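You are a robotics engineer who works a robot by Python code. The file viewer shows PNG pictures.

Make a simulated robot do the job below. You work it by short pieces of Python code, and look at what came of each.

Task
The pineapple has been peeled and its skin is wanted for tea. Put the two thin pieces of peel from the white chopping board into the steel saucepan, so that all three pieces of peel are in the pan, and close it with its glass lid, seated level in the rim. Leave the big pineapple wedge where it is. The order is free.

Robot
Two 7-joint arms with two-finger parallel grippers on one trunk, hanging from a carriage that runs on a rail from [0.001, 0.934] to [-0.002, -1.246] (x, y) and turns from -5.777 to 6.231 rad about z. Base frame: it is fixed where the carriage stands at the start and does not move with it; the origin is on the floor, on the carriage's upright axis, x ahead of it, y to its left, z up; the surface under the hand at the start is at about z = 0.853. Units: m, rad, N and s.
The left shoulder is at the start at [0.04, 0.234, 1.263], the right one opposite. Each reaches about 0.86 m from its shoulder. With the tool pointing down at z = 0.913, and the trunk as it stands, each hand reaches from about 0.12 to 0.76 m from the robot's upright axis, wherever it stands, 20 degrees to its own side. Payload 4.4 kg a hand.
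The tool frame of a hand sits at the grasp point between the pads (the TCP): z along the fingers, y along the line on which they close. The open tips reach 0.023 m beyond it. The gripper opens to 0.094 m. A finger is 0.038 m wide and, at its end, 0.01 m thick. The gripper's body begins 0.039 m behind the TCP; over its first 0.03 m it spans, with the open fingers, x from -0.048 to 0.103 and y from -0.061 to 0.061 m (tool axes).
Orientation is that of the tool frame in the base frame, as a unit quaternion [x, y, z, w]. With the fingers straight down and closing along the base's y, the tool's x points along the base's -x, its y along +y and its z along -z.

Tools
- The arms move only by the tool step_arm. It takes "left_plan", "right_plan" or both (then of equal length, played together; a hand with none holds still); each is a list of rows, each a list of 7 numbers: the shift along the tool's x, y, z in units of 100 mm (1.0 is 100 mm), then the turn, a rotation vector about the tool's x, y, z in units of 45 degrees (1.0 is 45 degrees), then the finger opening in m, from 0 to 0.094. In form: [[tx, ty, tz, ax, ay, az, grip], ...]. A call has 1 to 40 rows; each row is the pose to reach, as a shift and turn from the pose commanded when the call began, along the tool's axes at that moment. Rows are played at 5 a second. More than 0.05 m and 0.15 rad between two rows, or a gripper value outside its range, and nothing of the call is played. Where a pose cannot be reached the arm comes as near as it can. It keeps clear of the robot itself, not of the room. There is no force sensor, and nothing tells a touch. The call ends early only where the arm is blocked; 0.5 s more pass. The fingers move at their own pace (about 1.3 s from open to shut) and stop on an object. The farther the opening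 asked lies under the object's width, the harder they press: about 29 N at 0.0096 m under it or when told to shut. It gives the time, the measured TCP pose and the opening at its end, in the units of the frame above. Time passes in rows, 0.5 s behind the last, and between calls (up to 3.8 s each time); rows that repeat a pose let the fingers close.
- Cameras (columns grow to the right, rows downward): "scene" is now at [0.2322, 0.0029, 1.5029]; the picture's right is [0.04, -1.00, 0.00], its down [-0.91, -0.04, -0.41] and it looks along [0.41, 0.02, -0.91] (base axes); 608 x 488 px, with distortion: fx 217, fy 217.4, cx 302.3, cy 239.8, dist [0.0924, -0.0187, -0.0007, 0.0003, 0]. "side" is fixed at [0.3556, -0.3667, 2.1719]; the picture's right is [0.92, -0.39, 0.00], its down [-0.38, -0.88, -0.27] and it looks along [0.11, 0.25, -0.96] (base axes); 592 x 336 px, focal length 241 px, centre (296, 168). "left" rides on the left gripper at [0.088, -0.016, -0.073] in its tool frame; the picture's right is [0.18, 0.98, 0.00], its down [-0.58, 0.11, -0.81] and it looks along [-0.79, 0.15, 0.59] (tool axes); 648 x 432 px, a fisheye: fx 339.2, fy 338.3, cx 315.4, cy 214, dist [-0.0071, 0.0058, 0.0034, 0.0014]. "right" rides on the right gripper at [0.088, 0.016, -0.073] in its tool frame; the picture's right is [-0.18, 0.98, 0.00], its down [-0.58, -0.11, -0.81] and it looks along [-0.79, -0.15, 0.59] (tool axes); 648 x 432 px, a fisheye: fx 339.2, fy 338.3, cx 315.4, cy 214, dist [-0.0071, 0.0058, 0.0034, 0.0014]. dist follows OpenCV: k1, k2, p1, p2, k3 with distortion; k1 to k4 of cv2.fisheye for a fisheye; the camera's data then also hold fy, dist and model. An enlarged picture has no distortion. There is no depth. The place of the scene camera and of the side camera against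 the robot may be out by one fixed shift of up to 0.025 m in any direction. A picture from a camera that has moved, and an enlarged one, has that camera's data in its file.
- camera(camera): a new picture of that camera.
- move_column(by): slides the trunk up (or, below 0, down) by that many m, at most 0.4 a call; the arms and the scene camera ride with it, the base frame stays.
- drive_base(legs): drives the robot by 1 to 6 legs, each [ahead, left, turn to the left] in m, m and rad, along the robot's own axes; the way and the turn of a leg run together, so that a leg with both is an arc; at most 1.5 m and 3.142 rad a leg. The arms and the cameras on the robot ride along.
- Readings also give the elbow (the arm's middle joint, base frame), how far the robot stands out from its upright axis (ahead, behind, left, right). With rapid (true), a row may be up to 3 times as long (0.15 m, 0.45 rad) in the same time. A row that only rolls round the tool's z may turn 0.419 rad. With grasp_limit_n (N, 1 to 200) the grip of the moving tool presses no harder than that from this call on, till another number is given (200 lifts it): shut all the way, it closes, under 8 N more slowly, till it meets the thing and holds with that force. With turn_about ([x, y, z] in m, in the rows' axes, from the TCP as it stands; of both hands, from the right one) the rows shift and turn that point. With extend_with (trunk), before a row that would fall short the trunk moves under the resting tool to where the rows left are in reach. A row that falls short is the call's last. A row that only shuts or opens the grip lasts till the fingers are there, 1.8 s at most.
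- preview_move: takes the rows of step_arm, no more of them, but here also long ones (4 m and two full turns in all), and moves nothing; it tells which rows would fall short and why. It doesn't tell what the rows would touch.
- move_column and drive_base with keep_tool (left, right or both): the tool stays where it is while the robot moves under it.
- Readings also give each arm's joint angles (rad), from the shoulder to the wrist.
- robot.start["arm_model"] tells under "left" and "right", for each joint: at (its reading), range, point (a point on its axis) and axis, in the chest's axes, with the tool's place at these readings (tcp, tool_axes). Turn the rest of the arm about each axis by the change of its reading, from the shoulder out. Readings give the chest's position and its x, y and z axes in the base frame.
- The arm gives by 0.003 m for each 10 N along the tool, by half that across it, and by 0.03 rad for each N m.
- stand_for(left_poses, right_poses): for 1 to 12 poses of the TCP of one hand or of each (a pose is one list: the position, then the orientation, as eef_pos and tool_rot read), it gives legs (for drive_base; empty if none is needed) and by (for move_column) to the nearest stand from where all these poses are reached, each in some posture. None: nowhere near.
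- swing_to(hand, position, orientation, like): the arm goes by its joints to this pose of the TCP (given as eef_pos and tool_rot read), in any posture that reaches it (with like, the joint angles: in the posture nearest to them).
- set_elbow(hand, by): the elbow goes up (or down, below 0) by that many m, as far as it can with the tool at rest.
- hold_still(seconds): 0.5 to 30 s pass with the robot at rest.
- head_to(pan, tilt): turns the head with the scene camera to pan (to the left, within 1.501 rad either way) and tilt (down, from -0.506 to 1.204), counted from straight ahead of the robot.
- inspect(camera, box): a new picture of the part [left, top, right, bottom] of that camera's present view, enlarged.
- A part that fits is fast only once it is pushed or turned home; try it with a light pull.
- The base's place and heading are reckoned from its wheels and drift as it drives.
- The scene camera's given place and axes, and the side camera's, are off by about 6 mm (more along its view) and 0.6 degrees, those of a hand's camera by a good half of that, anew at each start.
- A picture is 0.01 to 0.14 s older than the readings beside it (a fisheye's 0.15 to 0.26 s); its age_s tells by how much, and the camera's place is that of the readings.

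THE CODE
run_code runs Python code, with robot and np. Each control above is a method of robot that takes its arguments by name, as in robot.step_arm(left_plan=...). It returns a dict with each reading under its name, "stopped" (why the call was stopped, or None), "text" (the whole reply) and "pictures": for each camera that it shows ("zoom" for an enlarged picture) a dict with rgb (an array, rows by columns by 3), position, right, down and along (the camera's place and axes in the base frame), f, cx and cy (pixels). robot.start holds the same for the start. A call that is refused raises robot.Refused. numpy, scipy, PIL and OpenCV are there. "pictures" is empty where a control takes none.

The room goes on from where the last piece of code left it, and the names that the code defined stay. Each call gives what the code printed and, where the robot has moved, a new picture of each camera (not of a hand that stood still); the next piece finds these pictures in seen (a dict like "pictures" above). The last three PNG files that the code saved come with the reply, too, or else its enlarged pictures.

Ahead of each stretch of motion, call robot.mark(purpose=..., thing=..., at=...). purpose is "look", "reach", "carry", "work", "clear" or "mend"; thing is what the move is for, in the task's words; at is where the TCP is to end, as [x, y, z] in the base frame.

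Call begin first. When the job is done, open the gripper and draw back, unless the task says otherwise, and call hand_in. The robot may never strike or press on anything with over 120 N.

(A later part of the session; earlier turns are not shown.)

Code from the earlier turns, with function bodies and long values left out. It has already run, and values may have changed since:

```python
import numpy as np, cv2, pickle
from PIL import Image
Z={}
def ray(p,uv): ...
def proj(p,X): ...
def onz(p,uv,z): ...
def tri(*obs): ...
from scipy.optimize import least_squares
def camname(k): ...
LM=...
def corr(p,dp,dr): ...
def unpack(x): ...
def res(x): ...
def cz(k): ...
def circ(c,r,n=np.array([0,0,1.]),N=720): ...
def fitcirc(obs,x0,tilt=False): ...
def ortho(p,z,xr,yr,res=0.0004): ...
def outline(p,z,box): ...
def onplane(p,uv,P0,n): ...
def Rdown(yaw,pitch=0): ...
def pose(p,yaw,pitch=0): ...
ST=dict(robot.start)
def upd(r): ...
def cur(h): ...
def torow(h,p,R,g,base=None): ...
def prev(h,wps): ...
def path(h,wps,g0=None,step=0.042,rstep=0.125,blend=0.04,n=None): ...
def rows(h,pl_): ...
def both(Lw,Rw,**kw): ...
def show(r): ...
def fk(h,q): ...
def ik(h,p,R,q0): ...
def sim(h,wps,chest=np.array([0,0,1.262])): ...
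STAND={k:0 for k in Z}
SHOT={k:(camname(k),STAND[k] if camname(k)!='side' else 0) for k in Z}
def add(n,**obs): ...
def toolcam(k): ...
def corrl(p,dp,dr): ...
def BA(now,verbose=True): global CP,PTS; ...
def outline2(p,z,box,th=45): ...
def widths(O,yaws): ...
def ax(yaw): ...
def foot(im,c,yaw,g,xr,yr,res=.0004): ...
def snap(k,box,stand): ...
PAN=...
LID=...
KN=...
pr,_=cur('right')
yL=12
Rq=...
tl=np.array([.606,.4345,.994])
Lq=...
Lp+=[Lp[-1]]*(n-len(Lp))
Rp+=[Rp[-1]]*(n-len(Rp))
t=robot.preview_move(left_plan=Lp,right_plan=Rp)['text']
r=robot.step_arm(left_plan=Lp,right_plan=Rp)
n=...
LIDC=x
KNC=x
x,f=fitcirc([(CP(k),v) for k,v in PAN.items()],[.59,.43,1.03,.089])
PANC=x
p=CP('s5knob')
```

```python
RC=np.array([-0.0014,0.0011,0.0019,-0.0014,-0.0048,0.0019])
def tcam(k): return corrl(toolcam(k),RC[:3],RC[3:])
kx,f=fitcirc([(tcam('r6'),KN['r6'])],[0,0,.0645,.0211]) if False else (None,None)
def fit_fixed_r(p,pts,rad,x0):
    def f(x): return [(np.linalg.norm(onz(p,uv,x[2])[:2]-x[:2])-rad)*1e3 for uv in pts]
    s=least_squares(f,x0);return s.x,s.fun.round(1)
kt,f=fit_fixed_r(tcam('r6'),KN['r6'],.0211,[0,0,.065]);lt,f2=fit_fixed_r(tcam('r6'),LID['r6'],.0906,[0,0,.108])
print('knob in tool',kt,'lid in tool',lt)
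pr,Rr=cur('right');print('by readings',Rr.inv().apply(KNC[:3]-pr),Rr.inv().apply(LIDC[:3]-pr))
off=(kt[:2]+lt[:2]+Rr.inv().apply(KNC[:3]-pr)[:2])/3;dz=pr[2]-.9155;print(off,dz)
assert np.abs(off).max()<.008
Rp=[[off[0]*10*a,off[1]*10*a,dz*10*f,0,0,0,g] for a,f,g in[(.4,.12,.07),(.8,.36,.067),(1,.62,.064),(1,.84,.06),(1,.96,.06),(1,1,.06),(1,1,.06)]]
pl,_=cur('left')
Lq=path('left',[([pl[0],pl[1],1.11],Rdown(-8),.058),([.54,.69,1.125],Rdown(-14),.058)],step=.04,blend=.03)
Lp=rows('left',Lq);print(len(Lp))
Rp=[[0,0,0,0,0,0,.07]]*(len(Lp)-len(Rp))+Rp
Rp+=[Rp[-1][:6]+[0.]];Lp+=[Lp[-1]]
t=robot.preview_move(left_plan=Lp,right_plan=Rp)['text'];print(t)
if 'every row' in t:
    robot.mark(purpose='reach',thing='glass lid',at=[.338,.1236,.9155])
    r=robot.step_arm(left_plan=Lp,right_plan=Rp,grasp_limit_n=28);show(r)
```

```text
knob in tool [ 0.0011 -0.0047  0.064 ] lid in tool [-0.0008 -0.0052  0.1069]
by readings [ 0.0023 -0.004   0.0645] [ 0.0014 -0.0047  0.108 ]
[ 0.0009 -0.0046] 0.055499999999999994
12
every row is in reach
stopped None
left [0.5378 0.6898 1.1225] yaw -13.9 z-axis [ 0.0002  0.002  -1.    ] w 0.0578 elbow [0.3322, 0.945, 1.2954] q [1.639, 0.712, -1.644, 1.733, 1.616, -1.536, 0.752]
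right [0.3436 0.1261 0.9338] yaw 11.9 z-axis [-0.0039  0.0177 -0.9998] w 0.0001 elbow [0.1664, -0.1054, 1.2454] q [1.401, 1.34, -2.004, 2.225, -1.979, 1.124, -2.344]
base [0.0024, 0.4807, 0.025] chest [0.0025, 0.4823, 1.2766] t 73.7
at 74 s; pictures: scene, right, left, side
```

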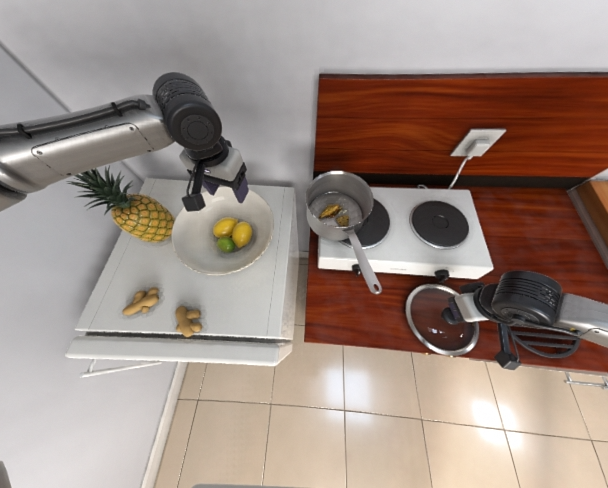

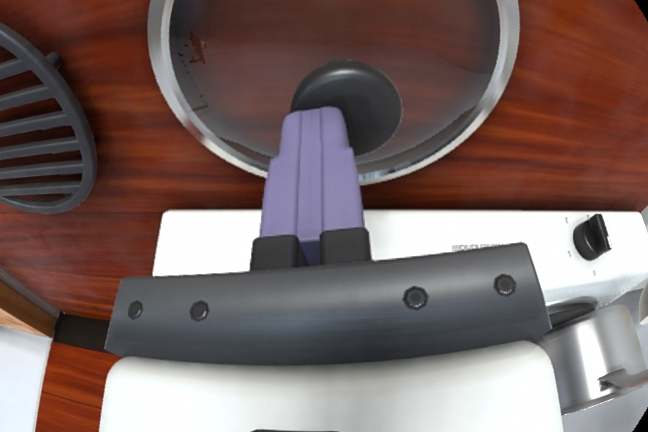

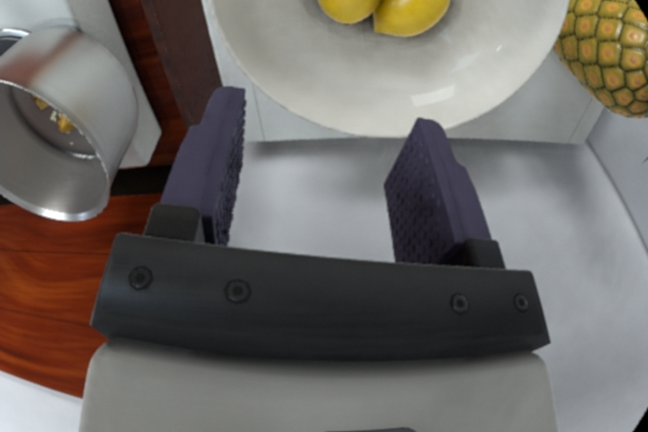

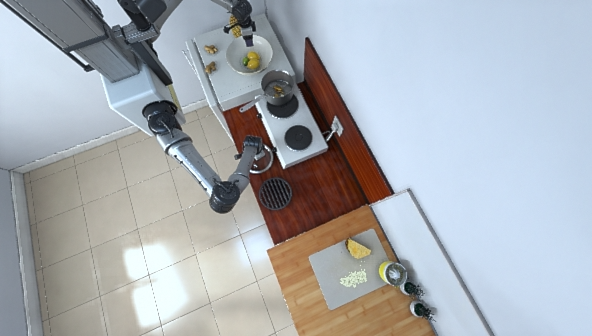

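```python
print(r['text']);print(np.array(Rp).round(4))
snap('r7',[130,0,540,230],2)
snap('s7',[395,270,505,365],2)
```

```text
clock: 73.7
left_eef_pos: [0.5378, 0.6898, 1.1225]
left_tool_rot: [0.121, 0.993, 0.001, 0.0]
left_width: 0.0578
left_joint angles: [1.639, 0.712, -1.644, 1.733, 1.616, -1.536, 0.752]
left_elbow: [0.3322, 0.945, 1.2954]
right_eef_pos: [0.3436, 0.1261, 0.9338]
right_tool_rot: [-0.104, 0.995, 0.009, -0.001]
right_width: 0.0001
right_joint angles: [1.401, 1.34, -2.004, 2.225, -1.979, 1.124, -2.344]
right_elbow: [0.1664, -0.1054, 1.2454]
left joints allow a turn about the tool's z of: [3.665, -2.269]
right joints allow a turn about the tool's z of: [5.411, -0.698]
trunk travel left (down, up): [-0.413, 0.357]
robot x, y, heading: [0.0024, 0.4807, 0.025]
stands out: [0.595, 0.094, 0.526, 0.668]
chest position: [0.0025, 0.4823, 1.2766]
chest axes: [[0.9997, 0.0247, 0.0015], [-0.0247, 0.9997, -0.0006], [-0.0015, 0.0006, 1.0]]
head pan, tilt: [0.038, 1.15]
[[ 0.      0.      0.      0.      0.      0.      0.07  ]
 [ 0.      0.      0.      0.      0.      0.      0.07  ]
 [ 0.      0.      0.      0.      0.      0.      0.07  ]
 [ 0.      0.      0.      0.      0.      0.      0.07  ]
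 [ 0.      0.      0.      0.      0.      0.      0.07  ]
 [ 0.0035 -0.0186  0.0666  0.      0.      0.      0.07  ]
 [ 0.0071 -0.0371  0.1998  0.      0.      0.      0.067 ]
 [ 0.0088 -0.0464  0.3441  0.      0.      0.      0.064 ]
 [ 0.0088 -0.0464  0.4662  0.      0.      0.      0.06  ]
 [ 0.0088 -0.0464  0.5328  0.      0.      0.      0.06  ]
 [ 0.0088 -0.0464  0.555   0.      0.      0.      0.06  ]
 [ 0.0088 -0.0464  0.555   0.      0.      0.      0.06  ]
 [ 0.0088 -0.0464  0.555   0.      0.      0.      0.    ]]
at 74 s; pictures: 082_zoom.png, 083_zoom.png
```

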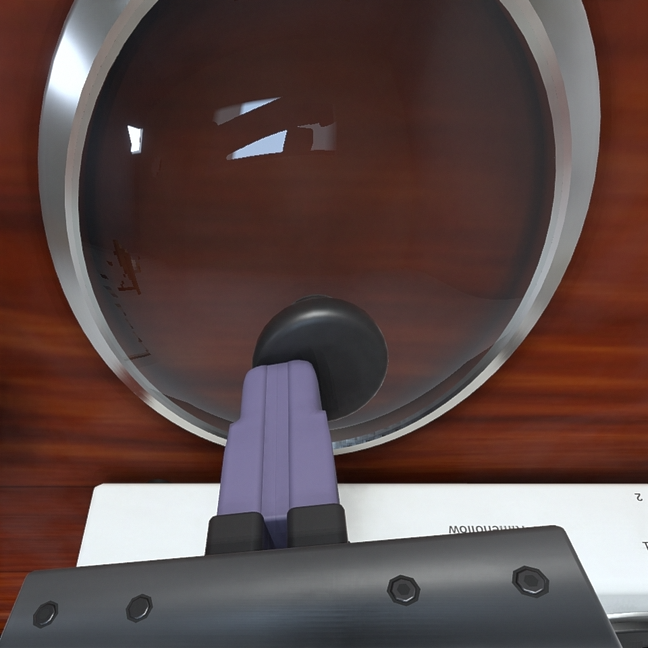

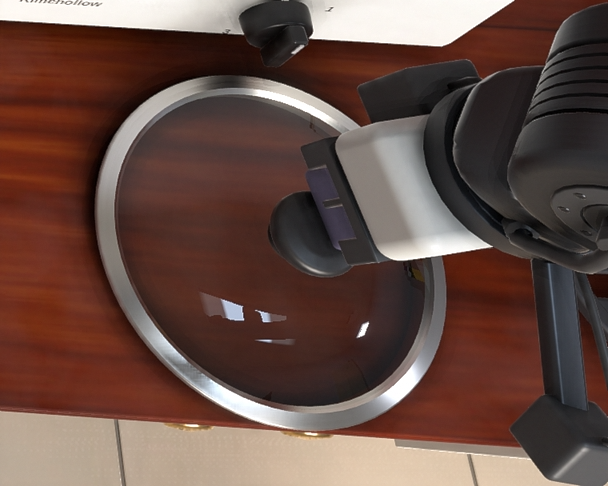

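```python
LID2={'s7':[(95,210),(108,145),(150,95),(215,75),(290,88),(445,300),(433,360),(390,410),(320,429),(240,412),(165,357),(112,280)],
'r7':[(67,0),(45,80),(38,165),(52,260),(90,340),(150,405),(215,444),(340,454),(420,432),(495,375),(555,290),(592,185),(600,90),(587,10)]}
x,f=fitcirc([(CP(k),v) for k,v in LID2.items()],[.33,.13,.86,.09]);print(x,f);LC2=x
pr,Rr=cur('right');cmd=np.array([.3396,.1234,.9155]);Rc=Rdown(11.7)
robot.mark(purpose='mend',thing='glass lid',at=[float(x[0]),float(x[1]),.955])
seq=[([.3396,.1234,.928],0),([.3396,.1234,.942],0),([.3396,.1234,.952],.02),([(.3396+x[0])/2,(.1234+x[1])/2,.955],.05),([x[0],x[1],.955],.08),([x[0],x[1],.955],.08),([x[0],x[1],.955],.08)]
plan=[torow('right',p,Rc,g,(cmd,Rc)) for p,g in seq]
r=robot.step_arm(right_plan=plan);show(r)
snap('r8',[130,0,540,260],2)
```

```text
[0.3303 0.1343 0.8627 0.0901] [ 1.2  1.1  0.9 -0.7 -2.3 -0.5  0.6  1.   0.2 -0.3 -1.5 -0.2  1.1  0.4
  0.   0.1 -0.4 -0.9  0.8 -0.6  2.6  0.4 -1.2 -1.2 -0.6 -0.2]
stopped None
left [0.5368 0.6896 1.1256] yaw -13.9 z-axis [ 0.0002  0.002  -1.    ] w 0.0578 elbow [0.3337, 0.9463, 1.2988] q [1.641, 0.71, -1.642, 1.735, 1.618, -1.539, 0.752]
right [0.3295 0.134  0.9564] yaw 11.8 z-axis [ 0.0004 -0.004  -1.    ] w 0.0798 elbow [0.1543, -0.1079, 1.2488] q [1.421, 1.368, -1.972, 2.306, -1.983, 1.199, -2.302]
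base [0.0024, 0.4807, 0.025] chest [0.0011, 0.4827, 1.2762] t 75.5
at 76 s; pictures: scene, right, side, 085_zoom.png
```

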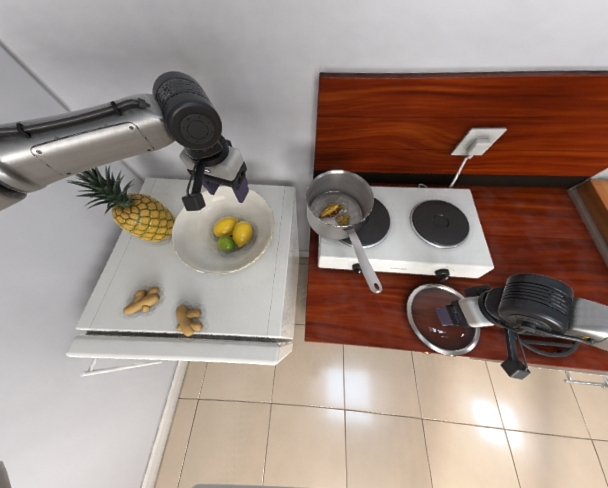

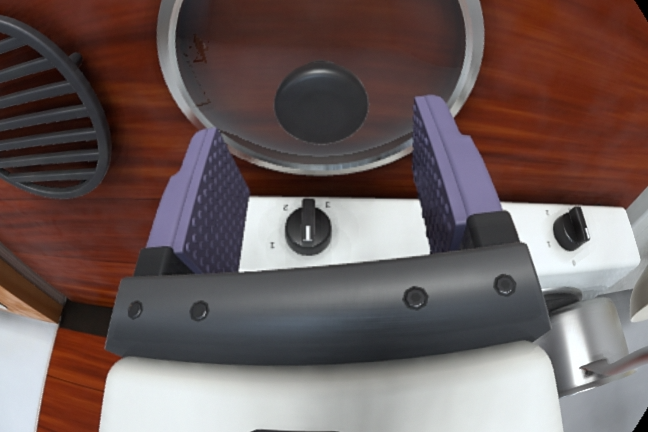

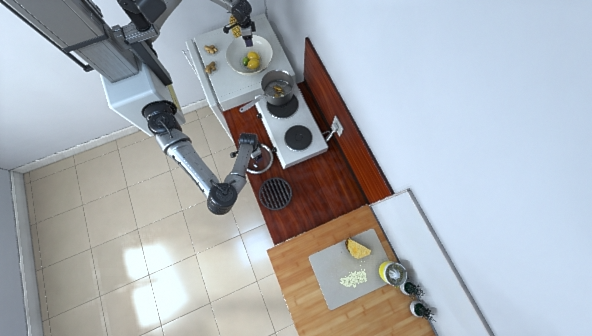

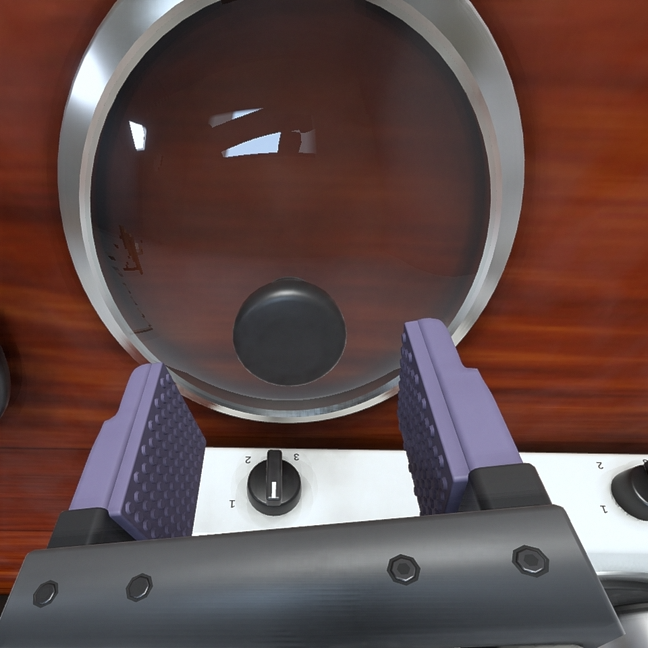

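```python
for k,uvs in(('r6',[(170,361),(439,317)]),('r8',[(163,363),(404,322)]),('r2f',[(119,275),(509,210)])):
    print(k,[onz(tcam(k),uv,.023) for uv in uvs],Z[k].get('age_s'))
snap('r9',[130,0,540,260],2)
print(Z['r9']['age_s'])
```

```text
r6 [array([ 0.0178, -0.0369,  0.023 ]), array([0.018 , 0.0362, 0.023 ])] 0.191
r8 [array([ 0.0179, -0.0354,  0.023 ]), array([0.0186, 0.035 , 0.023 ])] 0.207
r2f [array([ 0.0181, -0.0321,  0.023 ]), array([0.0185, 0.0321, 0.023 ])] 0.197
0.207
at 76 s; pictures: 087_zoom.png
```

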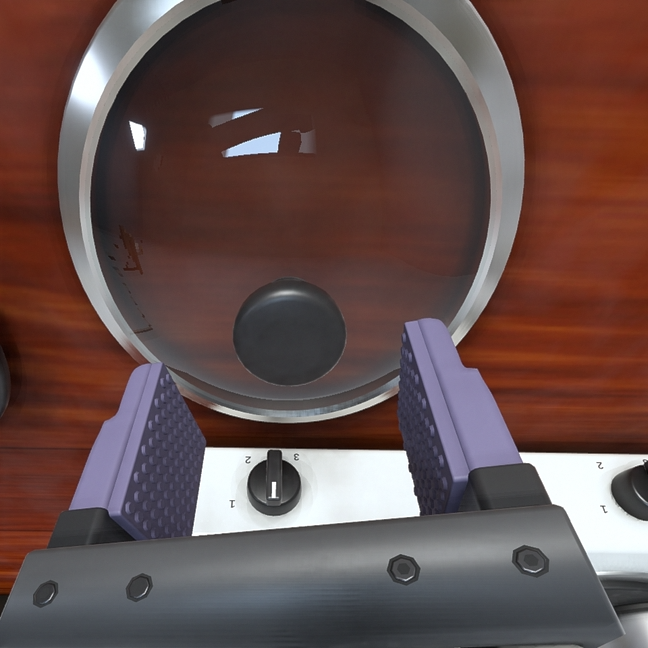

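```python
K8=[(233,334),(249,296),(290,278),(330,296),(346,334),(330,370),(290,385),(249,370)]
L8=[(98,0),(70,80),(58,175),(70,260),(105,330),(135,363),(220,412),(295,423),(365,408),(455,342),(495,290),(517,225),(524,150),(510,65),(472,0)]
kt,f=fit_fixed_r(tcam('r8'),K8,.0211,[0,0,.05]);lt,f2=fit_fixed_r(tcam('r8'),L8,.0906,[0,0,.093]);print(kt,lt,f,f2)
pr,Rr=cur('right');print(Rr.inv().apply(LC2[:3]-pr))
off=(kt[:2]+lt[:2])/2;dz=.0405
assert np.abs(off).max()<.006
robot.mark(purpose='mend',thing='glass lid',at=[.330,.134,.9155])
plan=[[off[0]*10*a,off[1]*10*a,dz*10*f,0,0,0,.08] for a,f in[(.6,.15),(1,.42),(1,.7),(1,.9),(1,1)]]
r=robot.step_arm(right_plan=plan);show(r)
if ST['right_eef_pos'][2]<.920 and r['stopped'] is None:
    r=robot.step_arm(right_plan=[[0,0,0,0,0,0,0.]]);show(r)
```

```text
[0.0012 0.0006 0.0484] [0.0003 0.     0.0922] [-0.9  0.   1.2 -0.3 -1.   0.2  0.7 -0.1] [ 1.7 -0.6 -1.5 -0.5  0.5  0.4 -0.1  0.6  0.2 -1.5  0.6 -0.2 -0.2  0.5
 -0. ]
[-0.0009  0.0005  0.0937]
stopped None
left [0.5368 0.6895 1.1254] yaw -13.9 z-axis [ 0.0005  0.004  -1.    ] w 0.0578 elbow [0.335, 0.9427, 1.2954] q [1.641, 0.71, -1.642, 1.735, 1.618, -1.538, 0.752]
right [0.3287 0.133  0.9158] yaw 11.8 z-axis [-0.0016 -0.0042 -1.    ] w 0.0798 elbow [0.1721, -0.103, 1.2345] q [1.333, 1.319, -2.002, 2.241, -2.066, 1.115, -2.271]
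base [0.0024, 0.4807, 0.025] chest [0.0011, 0.4827, 1.2762] t 76.8
stopped None
left [0.5368 0.6896 1.1252] yaw -13.9 z-axis [ 0.0002  0.002  -1.    ] w 0.0578 elbow [0.335, 0.9427, 1.2954] q [1.641, 0.71, -1.642, 1.735, 1.618, -1.538, 0.752]
right [0.3291 0.1337 0.9145] yaw 11.8 z-axis [ 0.0004 -0.004  -1.    ] w 0.0401 elbow [0.1721, -0.103, 1.2345] q [1.332, 1.319, -2.002, 2.239, -2.068, 1.114, -2.271]
base [0.0024, 0.4807, 0.025] chest [0.0011, 0.4827, 1.2762] t 78.4
at 78 s; pictures: scene, right, side
```

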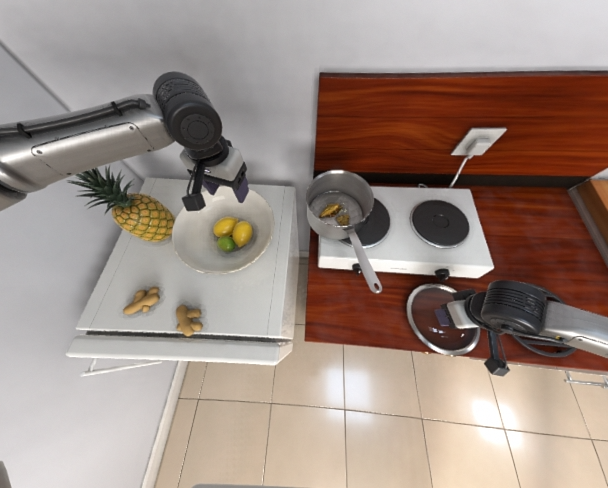

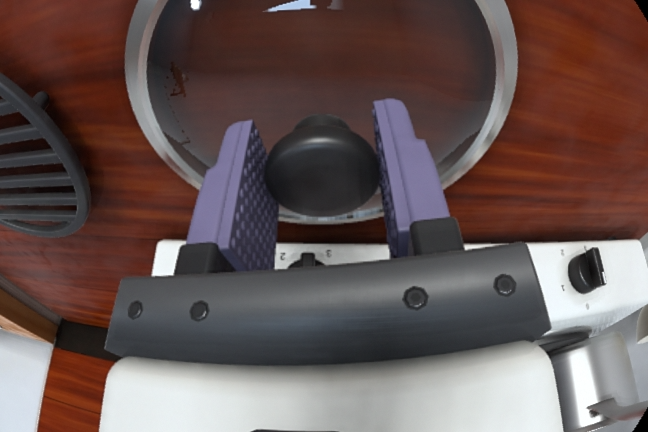

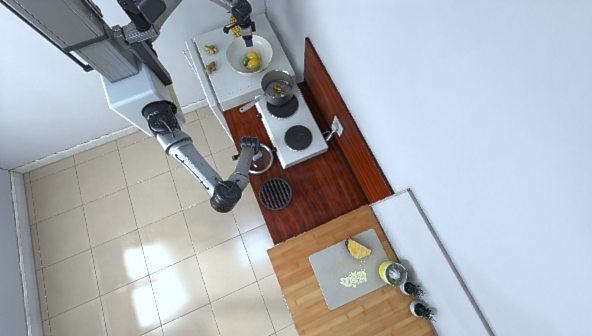

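```python
snap('r10',[100,0,540,260],2)
snap('s10pan',[295,160,395,255],2)
snap('l10',[0,20,170,240],2)
def overlay(k,circs,name):
    im=Z[k]['rgb'].copy()
    for c,r_,col in circs:
        for u,v in proj(CP(k),circ(np.array(c),r_,N=120)):
            if np.isfinite(u) and abs(u)<5000 and abs(v)<5000: cv2.circle(im,(int(round(u)),int(round(v))),1,col,-1)
    Image.fromarray(im).save(name)
overlay('s10pan',[(PANC[:3],PANC[3],(255,0,0))],'a.png');overlay('l10',[(PANC[:3],PANC[3],(255,0,0))],'b.png')
Image.fromarray(Z['r10']['rgb']).save('c.png')
```

```text
at 78 s; pictures: a.png, b.png, c.png
```

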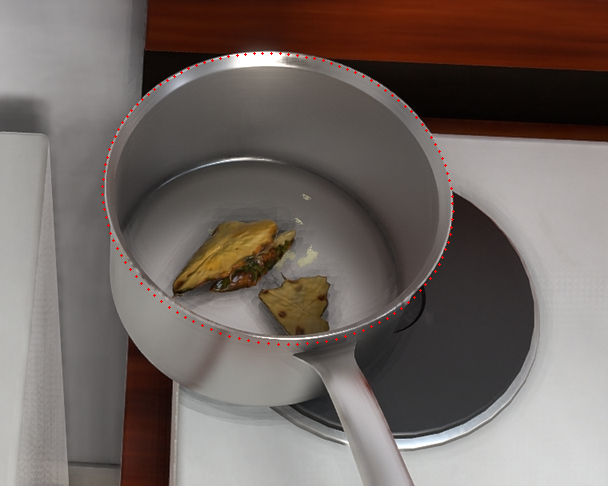

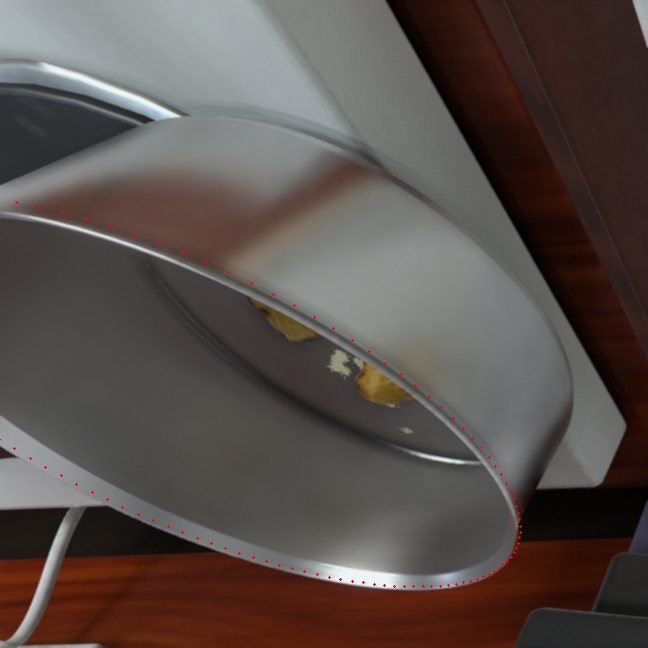

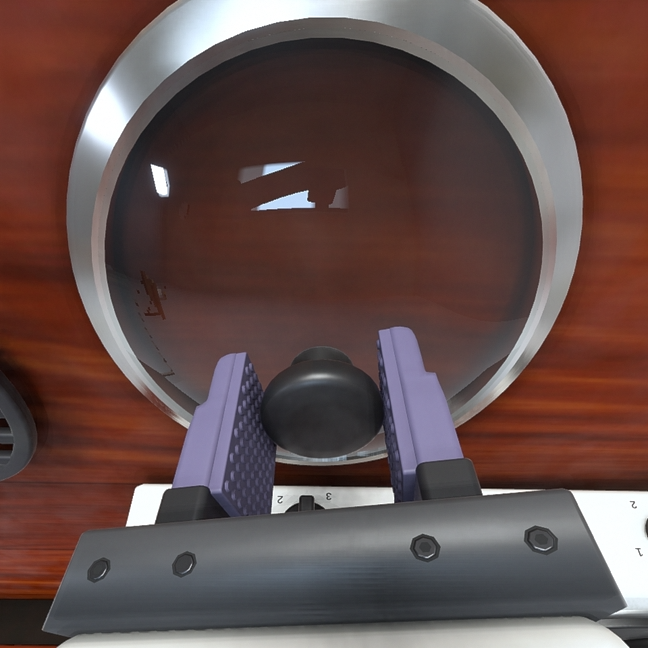

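```python
L10=[(178,0),(125,52),(85,120),(66,210),(76,290),(110,360),(165,412),(290,463),(330,466),(370,461),(480,411),(540,350),(573,280),(583,205),(570,130),(535,60),(479,0)]
lt0,f=fit_fixed_r(tcam('r10'),L10,.0906,[0,0,.052]);print('lid in tool',lt0,f)
pr,Rr=cur('right');pr=np.array([.329,.1335,.9152])
hov=np.array([PANC[0],PANC[1],1.107])
first=[pr+[-.002,0,.005],pr+[-.010,0,.011],pr+[-.018,0,.022],pr+[-.020,0,.045]]
keep=ST['right_eef_pos'];ST['right_eef_pos']=first[-1].tolist()
Rq=path('right',[([.315,.145,1.02],Rdown(12),0),([.40,.225,1.135],Rdown(12),0),([hov[0]-.012,hov[1]-.013,1.135],Rdown(12),0),(hov,Rdown(12),0)],g0=0,step=.034,blend=.03)
ST['right_eef_pos']=keep
allp=first+[q[0] for q in Rq[1:]]
plan=[torow('right',p,Rdown(12),0,(pr,Rr)) for p in allp]
print(np.array(allp))
t=robot.preview_move(right_plan=plan)['text'];print(len(plan),t)
if 'every row' in t:
    robot.mark(purpose='carry',thing='glass lid onto the saucepan',at=[float(hov[0]),float(hov[1]),1.082])
    r=robot.step_arm(right_plan=plan+[plan[-1]]);show(r)
    snap('r11',[100,0,540,260],2);snap('s11',[295,150,395,255],2);snap('l11',[0,20,170,260],2)
```

```text
lid in tool [-0.002   0.0004  0.0514] [ 0.2 -0.1 -0.1 -0.   0.5  1.  -1.2 -0.9  0.7  0.3 -0.3  0.6  0.2 -0.2
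 -0.4 -0.3  0.1]
[[0.327  0.1335 0.9202]
 [0.319  0.1335 0.9262]
 [0.311  0.1335 0.9372]
 [0.309  0.1335 0.9602]
 [0.3122 0.1396 0.9919]
 [0.3195 0.1487 1.021 ]
 [0.3338 0.1627 1.0455]
 [0.3507 0.1786 1.0683]
 [0.3676 0.1945 1.0911]
 [0.3844 0.2103 1.1139]
 [0.4027 0.2285 1.1303]
 [0.4236 0.2508 1.135 ]
 [0.4455 0.2749 1.135 ]
 [0.4674 0.2989 1.135 ]
 [0.4893 0.3229 1.135 ]
 [0.5113 0.3469 1.135 ]
 [0.5332 0.3709 1.135 ]
 [0.5551 0.3949 1.135 ]
 [0.5745 0.4161 1.1281]
 [0.5857 0.4282 1.1139]
 [0.5886 0.4314 1.107 ]]
21 every row is in reach
stopped None
left [0.5366 0.6908 1.1233] yaw -13.9 z-axis [ 0.0005  0.004  -1.    ] w 0.0578 elbow [0.3341, 0.9472, 1.2955] q [1.611, 0.712, -1.625, 1.735, 1.595, -1.541, 0.754]
right [0.5895 0.431  1.1065] yaw 11.9 z-axis [-0.0024  0.0038 -1.    ] w 0.0401 elbow [0.4108, 0.1607, 1.2963] q [1.623, 0.349, -1.698, 1.415, -1.501, 1.468, -2.264]
base [0.0024, 0.4807, 0.025] chest [0.0008, 0.4828, 1.2855] t 83.0
at 83 s; pictures: scene, right, side, 096_zoom.png, 097_zoom.png, 098_zoom.png
```

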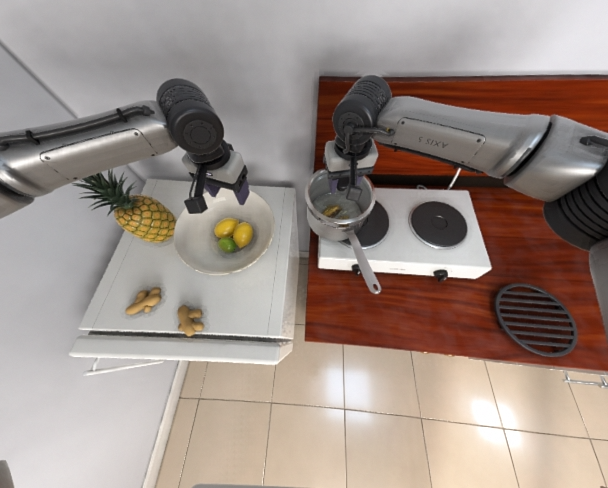

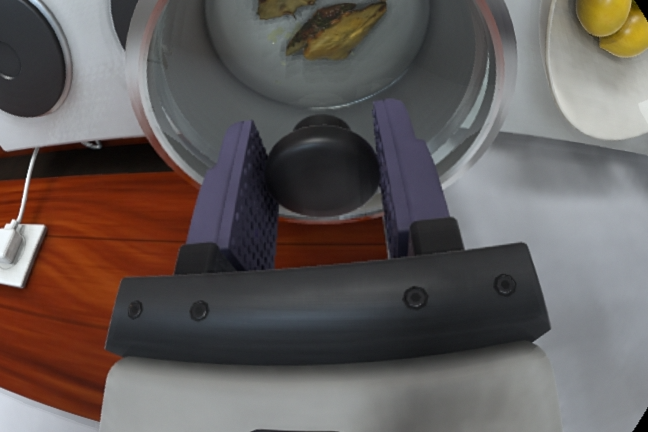

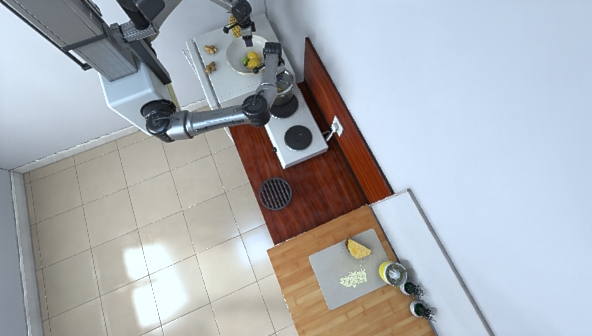

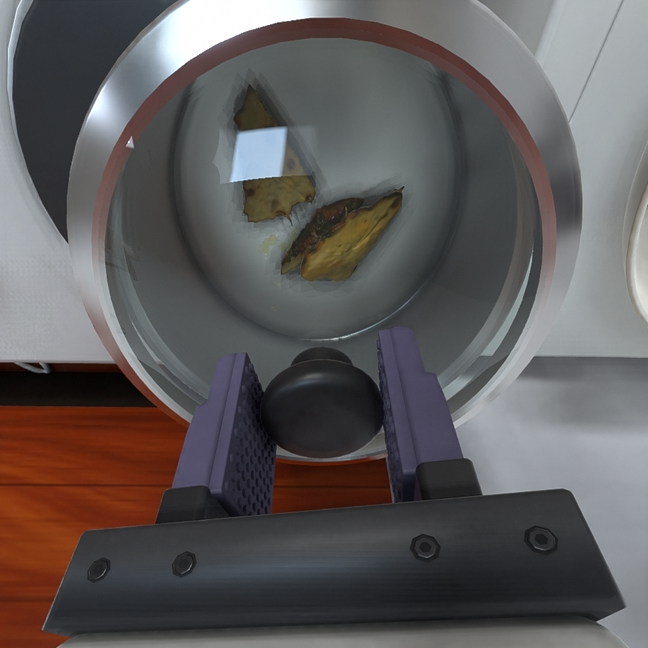

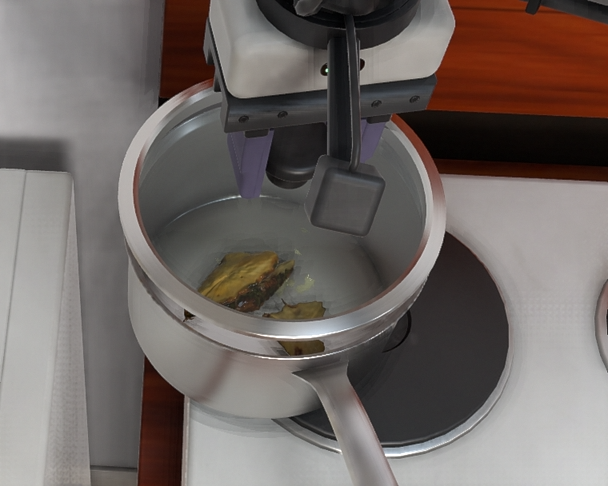

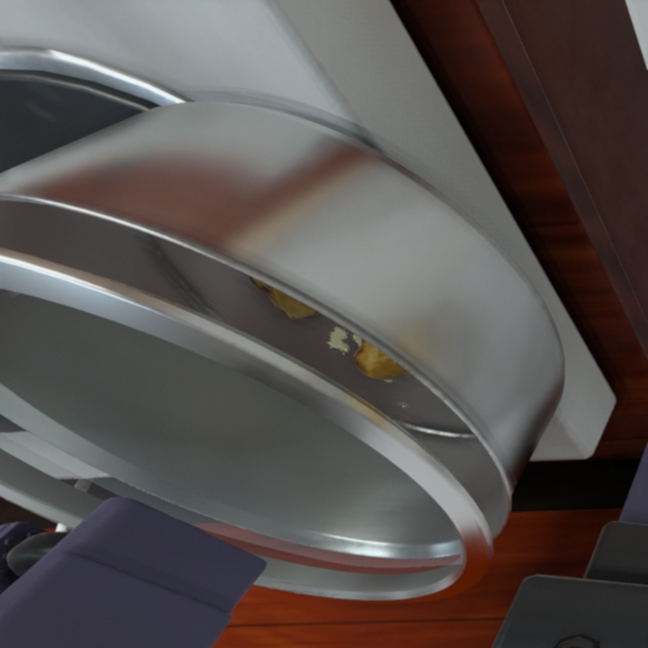

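```python
OBS={'s11':{'lid':[(118,200),(124,155),(150,112),(420,140),(441,178),(446,215),(436,262),(400,307),(170,300),(132,250)],
'pan':[(128,255),(150,297),(200,338),(250,355),(290,359),(340,353),(390,328),(420,295)]},
'l11':{'lid':[(0,250),(100,272),(200,307),(300,356),(400,423),(460,483),(488,525),(493,555),(475,585),(430,598),(380,600),(300,592)],
'pan':[(0,194),(100,214),(200,248),(300,297),(400,363),(470,424),(505,475),(512,505),(503,530)]}}
def f(x):
    r=[]
    for i,(k,o) in enumerate(OBS.items()):
        p=corr(CP(k),x[3+3*i:6+3*i],np.zeros(3))
        for nm,c,rad in(('lid',x[:3],.0906),('pan',PANC[:3],.0897)):
            cc=proj(p,circ(c,rad,N=3000))
            r+=[np.min(np.linalg.norm(cc-np.array(uv),axis=1))/1.5 for uv in o[nm]]
    return np.r_[r,x[3:]/.002]
s=least_squares(f,np.r_[.59,.431,1.055,np.zeros(6)],x_scale=.001,diff_step=None);print(s.x,s.fun.round(1));print('lid-pan',s.x[:3]-PANC[:3])
pr,Rr=cur('right');lid_by_hand=pr+Rr.apply(lt0);print('by hand',lid_by_hand-PANC[:3])
for k in('s11','l11','r11'): overlay(k,[(PANC[:3],PANC[3],(255,0,0)),(PANC[:3]-[0,0,.003],.081,(255,255,0)),(lid_by_hand,.0906,(0,255,0))],k+'.png')
```

```text
[ 0.5879  0.4338  1.0526 -0.0018  0.0006 -0.0012 -0.0008  0.0018 -0.0004] [ 1.   0.2  1.7  0.7  0.1  0.5  0.1  0.6  0.6  1.4  0.2  0.4  0.5  0.3
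  0.5  0.3  0.2  0.   3.9  1.1  3.6  3.5  1.4  2.   2.2  1.7  1.4  0.8
  0.8  1.4  1.2  0.   1.   0.4  0.9  0.1  0.2  0.3  0.5 -0.9  0.3 -0.6
 -0.4  0.9 -0.2]
lid-pan [-0.0007  0.0024  0.0239]
by hand [0.0026 0.0005 0.0264]
at 83 s; pictures: s11.png, l11.png, r11.png
```

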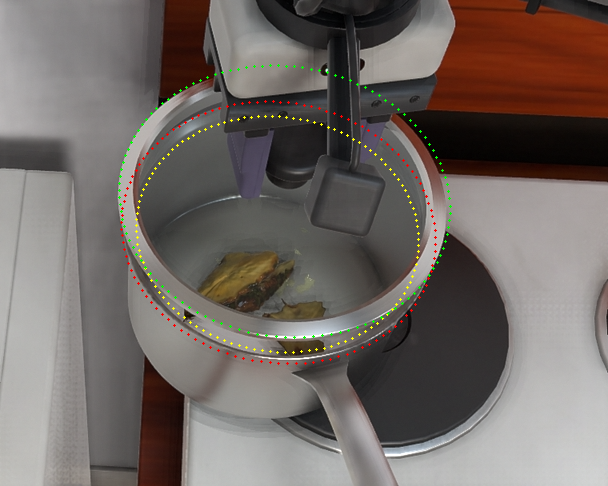

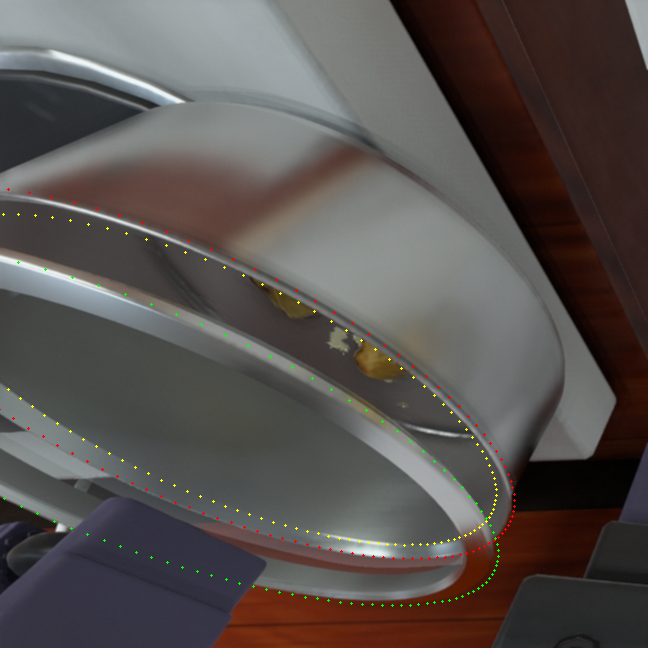

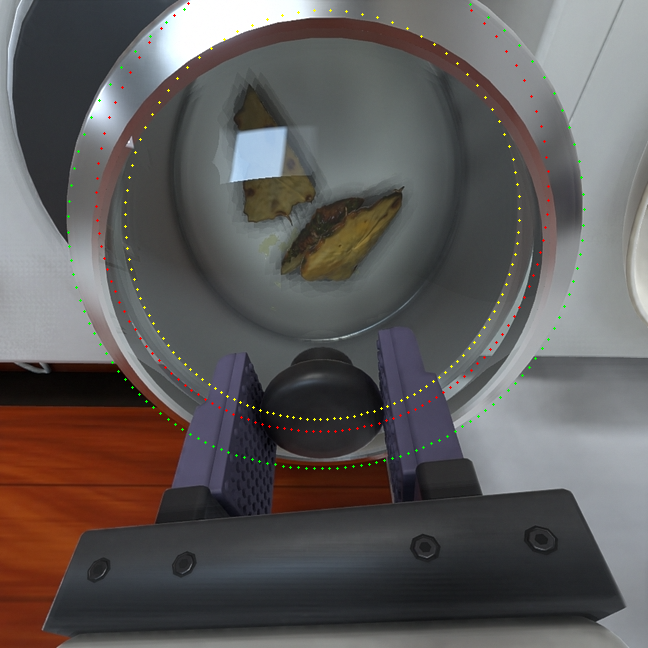

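```python
pr,Rr=cur('right');d=np.array([-.0008,-.0018,-.0238])
robot.mark(purpose='carry',thing='glass lid onto the saucepan',at=(pr+d).round(4).tolist())
plan=[torow('right',pr+d*np.array([a,a,f]),Rr,0) for a,f in[(.7,.15),(1,.38),(1,.6),(1,.78),(1,.92),(1,1)]]
r=robot.step_arm(right_plan=plan);show(r)
snap('r12',[100,0,540,260],2);snap('s12',[295,150,395,255],2);snap('l12',[0,20,170,260],2)
```

```text
stopped None
left [0.5369 0.6909 1.1235] yaw -13.9 z-axis [ 0.0005  0.004  -1.    ] w 0.0578 elbow [0.3341, 0.9472, 1.2955] q [1.611, 0.712, -1.625, 1.735, 1.595, -1.541, 0.754]
right [0.5888 0.4301 1.0874] yaw 11.8 z-axis [-0.004  -0.0004 -1.    ] w 0.0401 elbow [0.4132, 0.1584, 1.2886] q [1.595, 0.351, -1.712, 1.422, -1.525, 1.445, -2.257]
base [0.0024, 0.4807, 0.025] chest [0.0011, 0.4828, 1.2856] t 84.3
at 84 s; pictures: scene, right, side, 101_zoom.png, 102_zoom.png, 103_zoom.png
```

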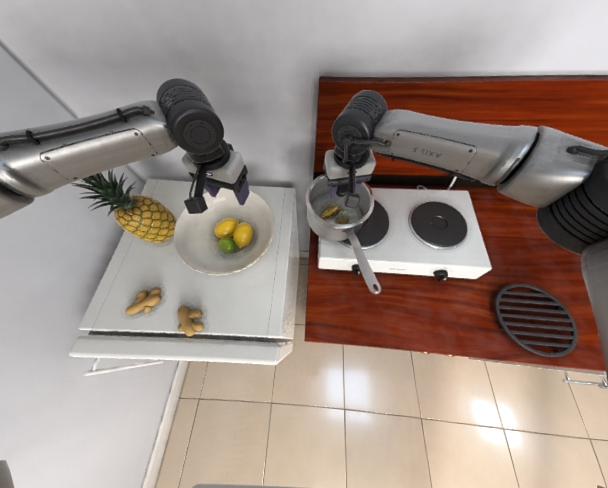

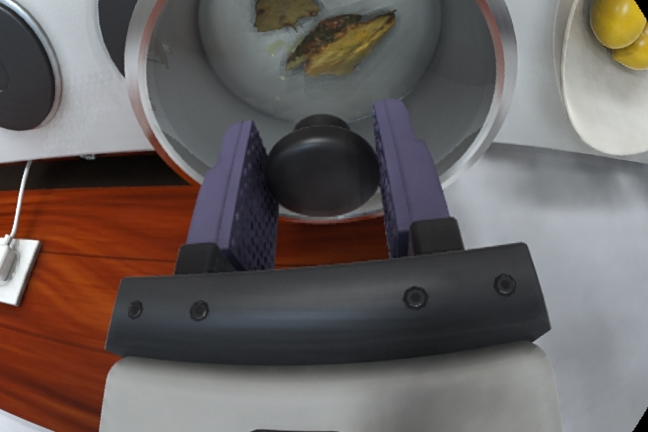

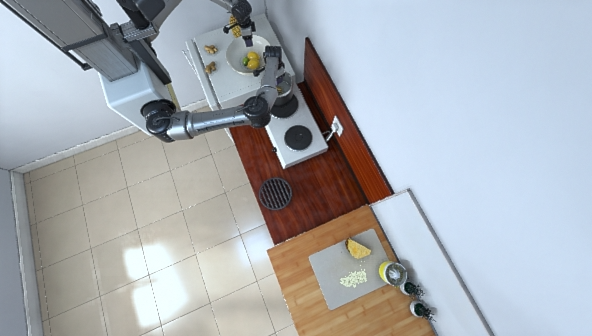

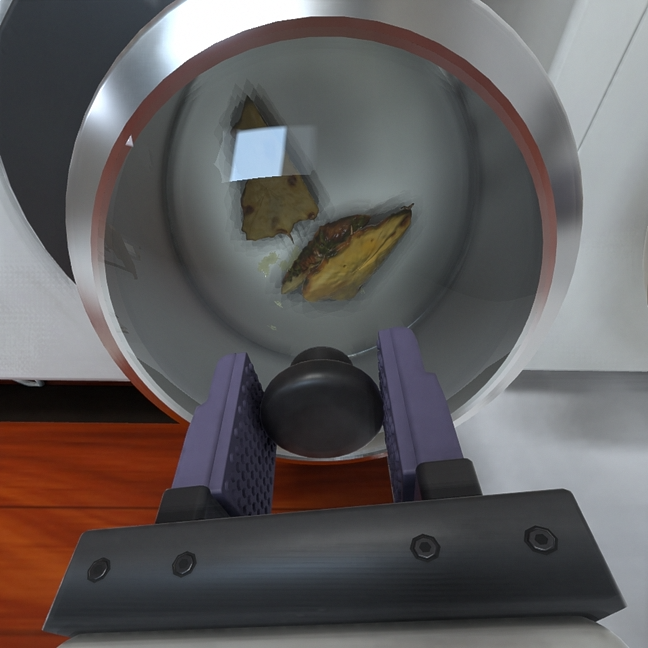

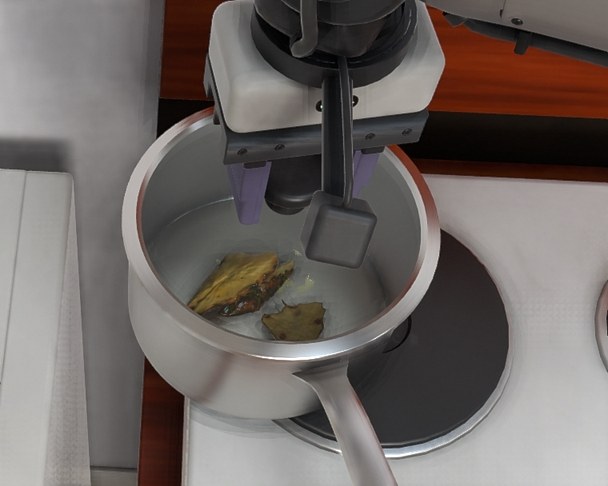

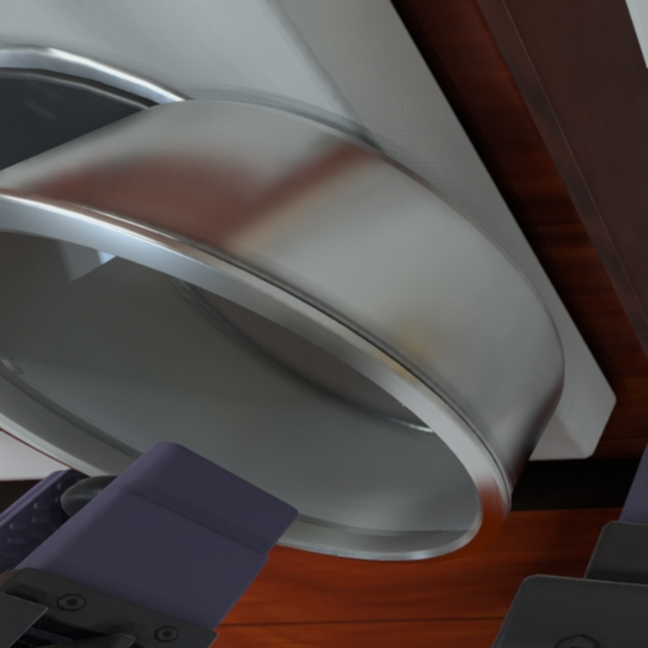

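```python
pr,Rr=cur('right')
robot.mark(purpose='clear',thing='glass lid',at=[.53,.30,1.20])
Rq=path('right',[([pr[0],pr[1],1.165],Rr,.08),([.53,.30,1.20],Rr,.08)],g0=.08,step=.034,blend=.03)
plan=[[0,0,0,0,0,0,.08]]+rows('right',Rq)
t=robot.preview_move(right_plan=plan)['text'];print(t)
r=robot.step_arm(right_plan=plan);show(r)
snap('s13',[295,150,395,255],2);snap('l13',[0,20,170,260],2)
Z['d13']=robot.inspect(camera='side',box=[235,60,320,125])['pictures']['zoom'];STAND['d13']=0;SHOT['d13']=('side',0)
```

```text
every row is in reach
stopped None
left [0.5368 0.691  1.1234] yaw -13.9 z-axis [ 0.0002  0.002  -1.    ] w 0.0578 elbow [0.3334, 0.9465, 1.2973] q [1.613, 0.712, -1.623, 1.735, 1.597, -1.543, 0.754]
right [0.5279 0.3002 1.1933] yaw 11.8 z-axis [-0.0038 -0.0024 -1.    ] w 0.0803 elbow [0.3457, 0.0287, 1.3388] q [1.77, 0.733, -1.641, 1.784, -1.412, 1.604, -2.276]
base [0.0024, 0.4807, 0.025] chest [0.0013, 0.4817, 1.2838] t 87.6
at 88 s; pictures: scene, right, side, 107_zoom.png, 108_zoom.png, 109_zoom.png
```

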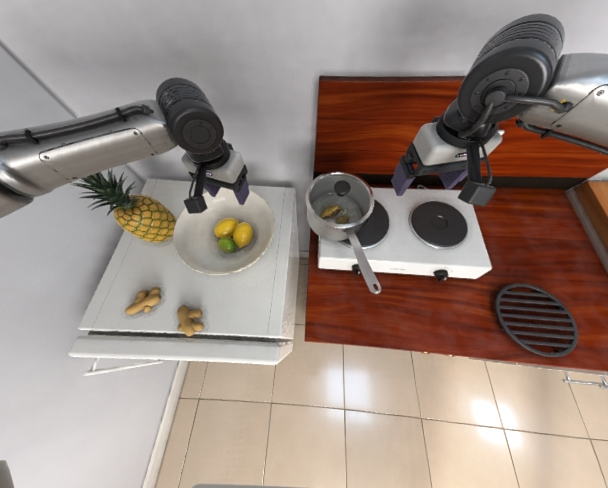

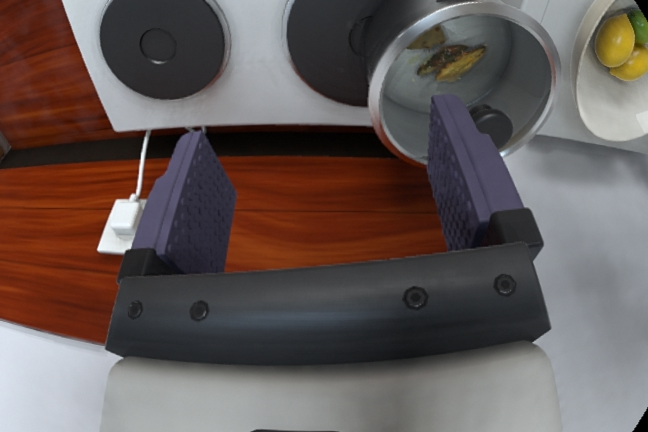

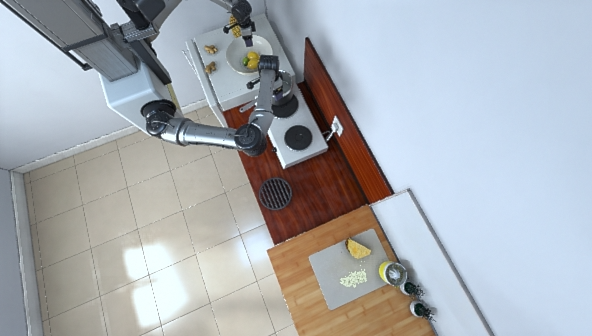

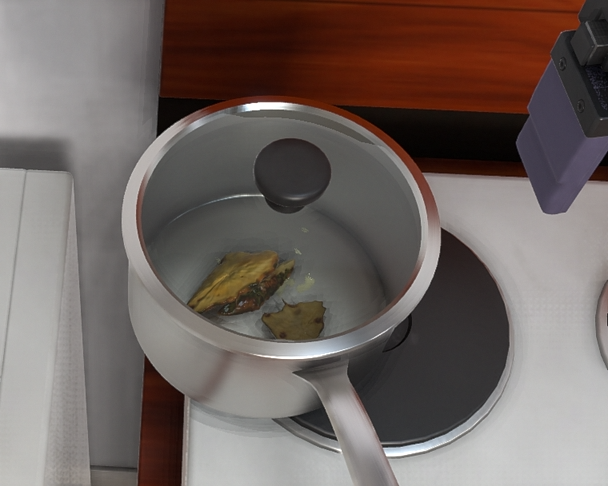

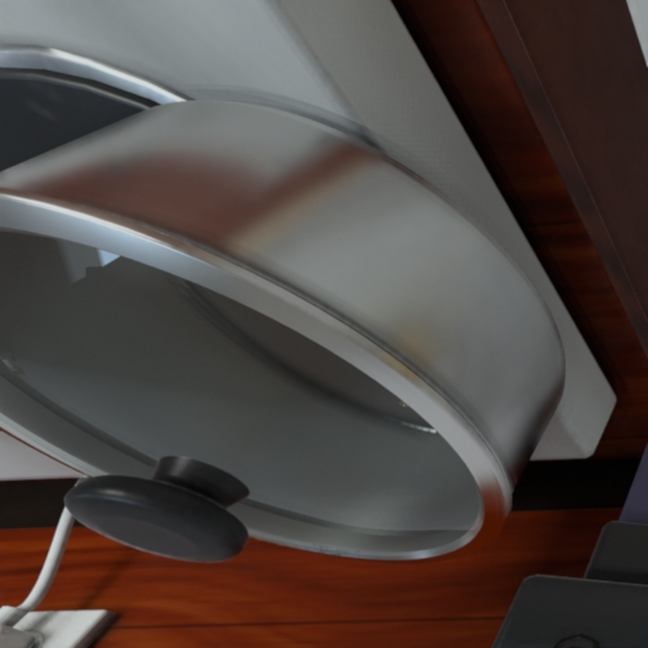

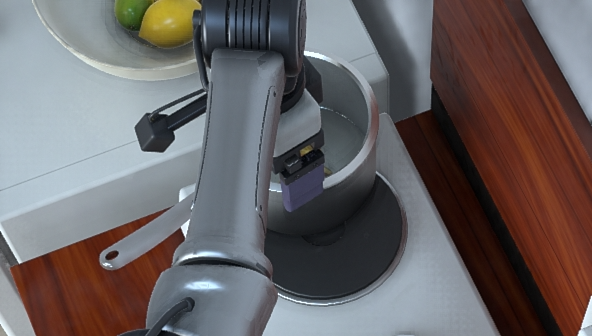

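```python
snap('r13',[350,0,580,180],2)
E={'s13':[(121,225),(128,180),(155,138),(205,107),(265,95),(330,104),(390,137),(428,185),(441,235),(432,280),(400,322),(170,315),(133,270)],
'l13':[(0,196),(100,216),(200,251),(300,299),(400,366),(470,426),(503,475),(509,505),(495,537),(455,554),(400,560),(320,553)]}
print(fitcirc([(CP(k),v) for k,v in E.items()],[.589,.431,1.03,.09],True),'pan',PANC)
print('knob',tri((CP('s13'),(292.5,171)),(CP('l13'),(156,519))))
a=robot.inspect(camera='side',box=[305,215,415,315])['pictures']['zoom']['rgb']
Image.fromarray(np.vstack([Z['d_board']['rgb'],a])).save('board.png')
Image.fromarray(robot.inspect(camera='scene',box=[330,235,480,305])['pictures']['zoom']['rgb']).save('knobs.png')
Image.fromarray(Z['r13']['rgb']).save('r13.png')
```

```text
(array([0.5887, 0.4303, 1.0318, 0.0903, 0.01  , 0.0072]), array([ 0.5,  0.9,  1.8,  1.6,  1.6,  1.5,  0.6, -0.1,  0.1,  0. , -0.4,
       -1. ,  0.1, -0.8,  0.3,  0.8,  0.9, -0.7,  0.1, -0.4, -1.1, -1.5,
       -3. , -2.2,  0.4])) pan [0.5886 0.4314 1.0287 0.0895]
knob (array([0.5868, 0.4305, 1.0766]), [0.0015, 0.0015])
at 88 s; pictures: board.png, knobs.png, r13.png
```

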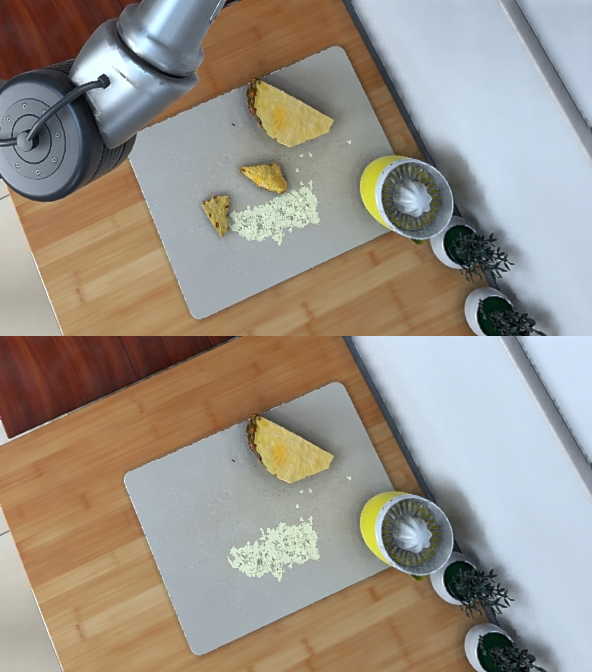

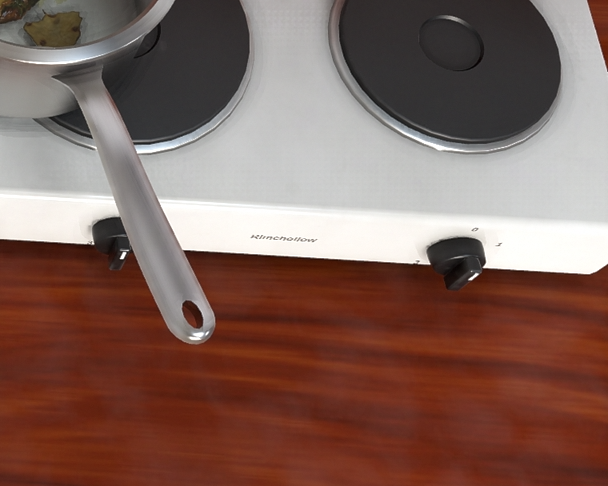

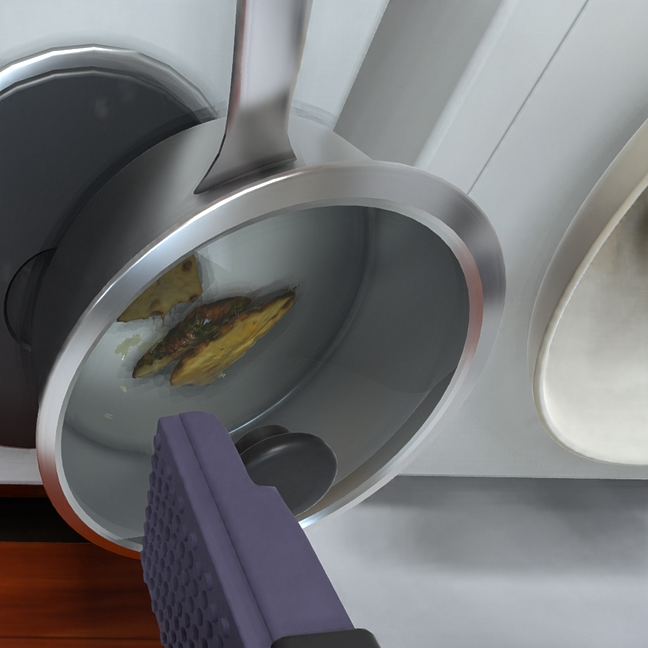

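Request:
hand_in()

```text
Handed in.
```

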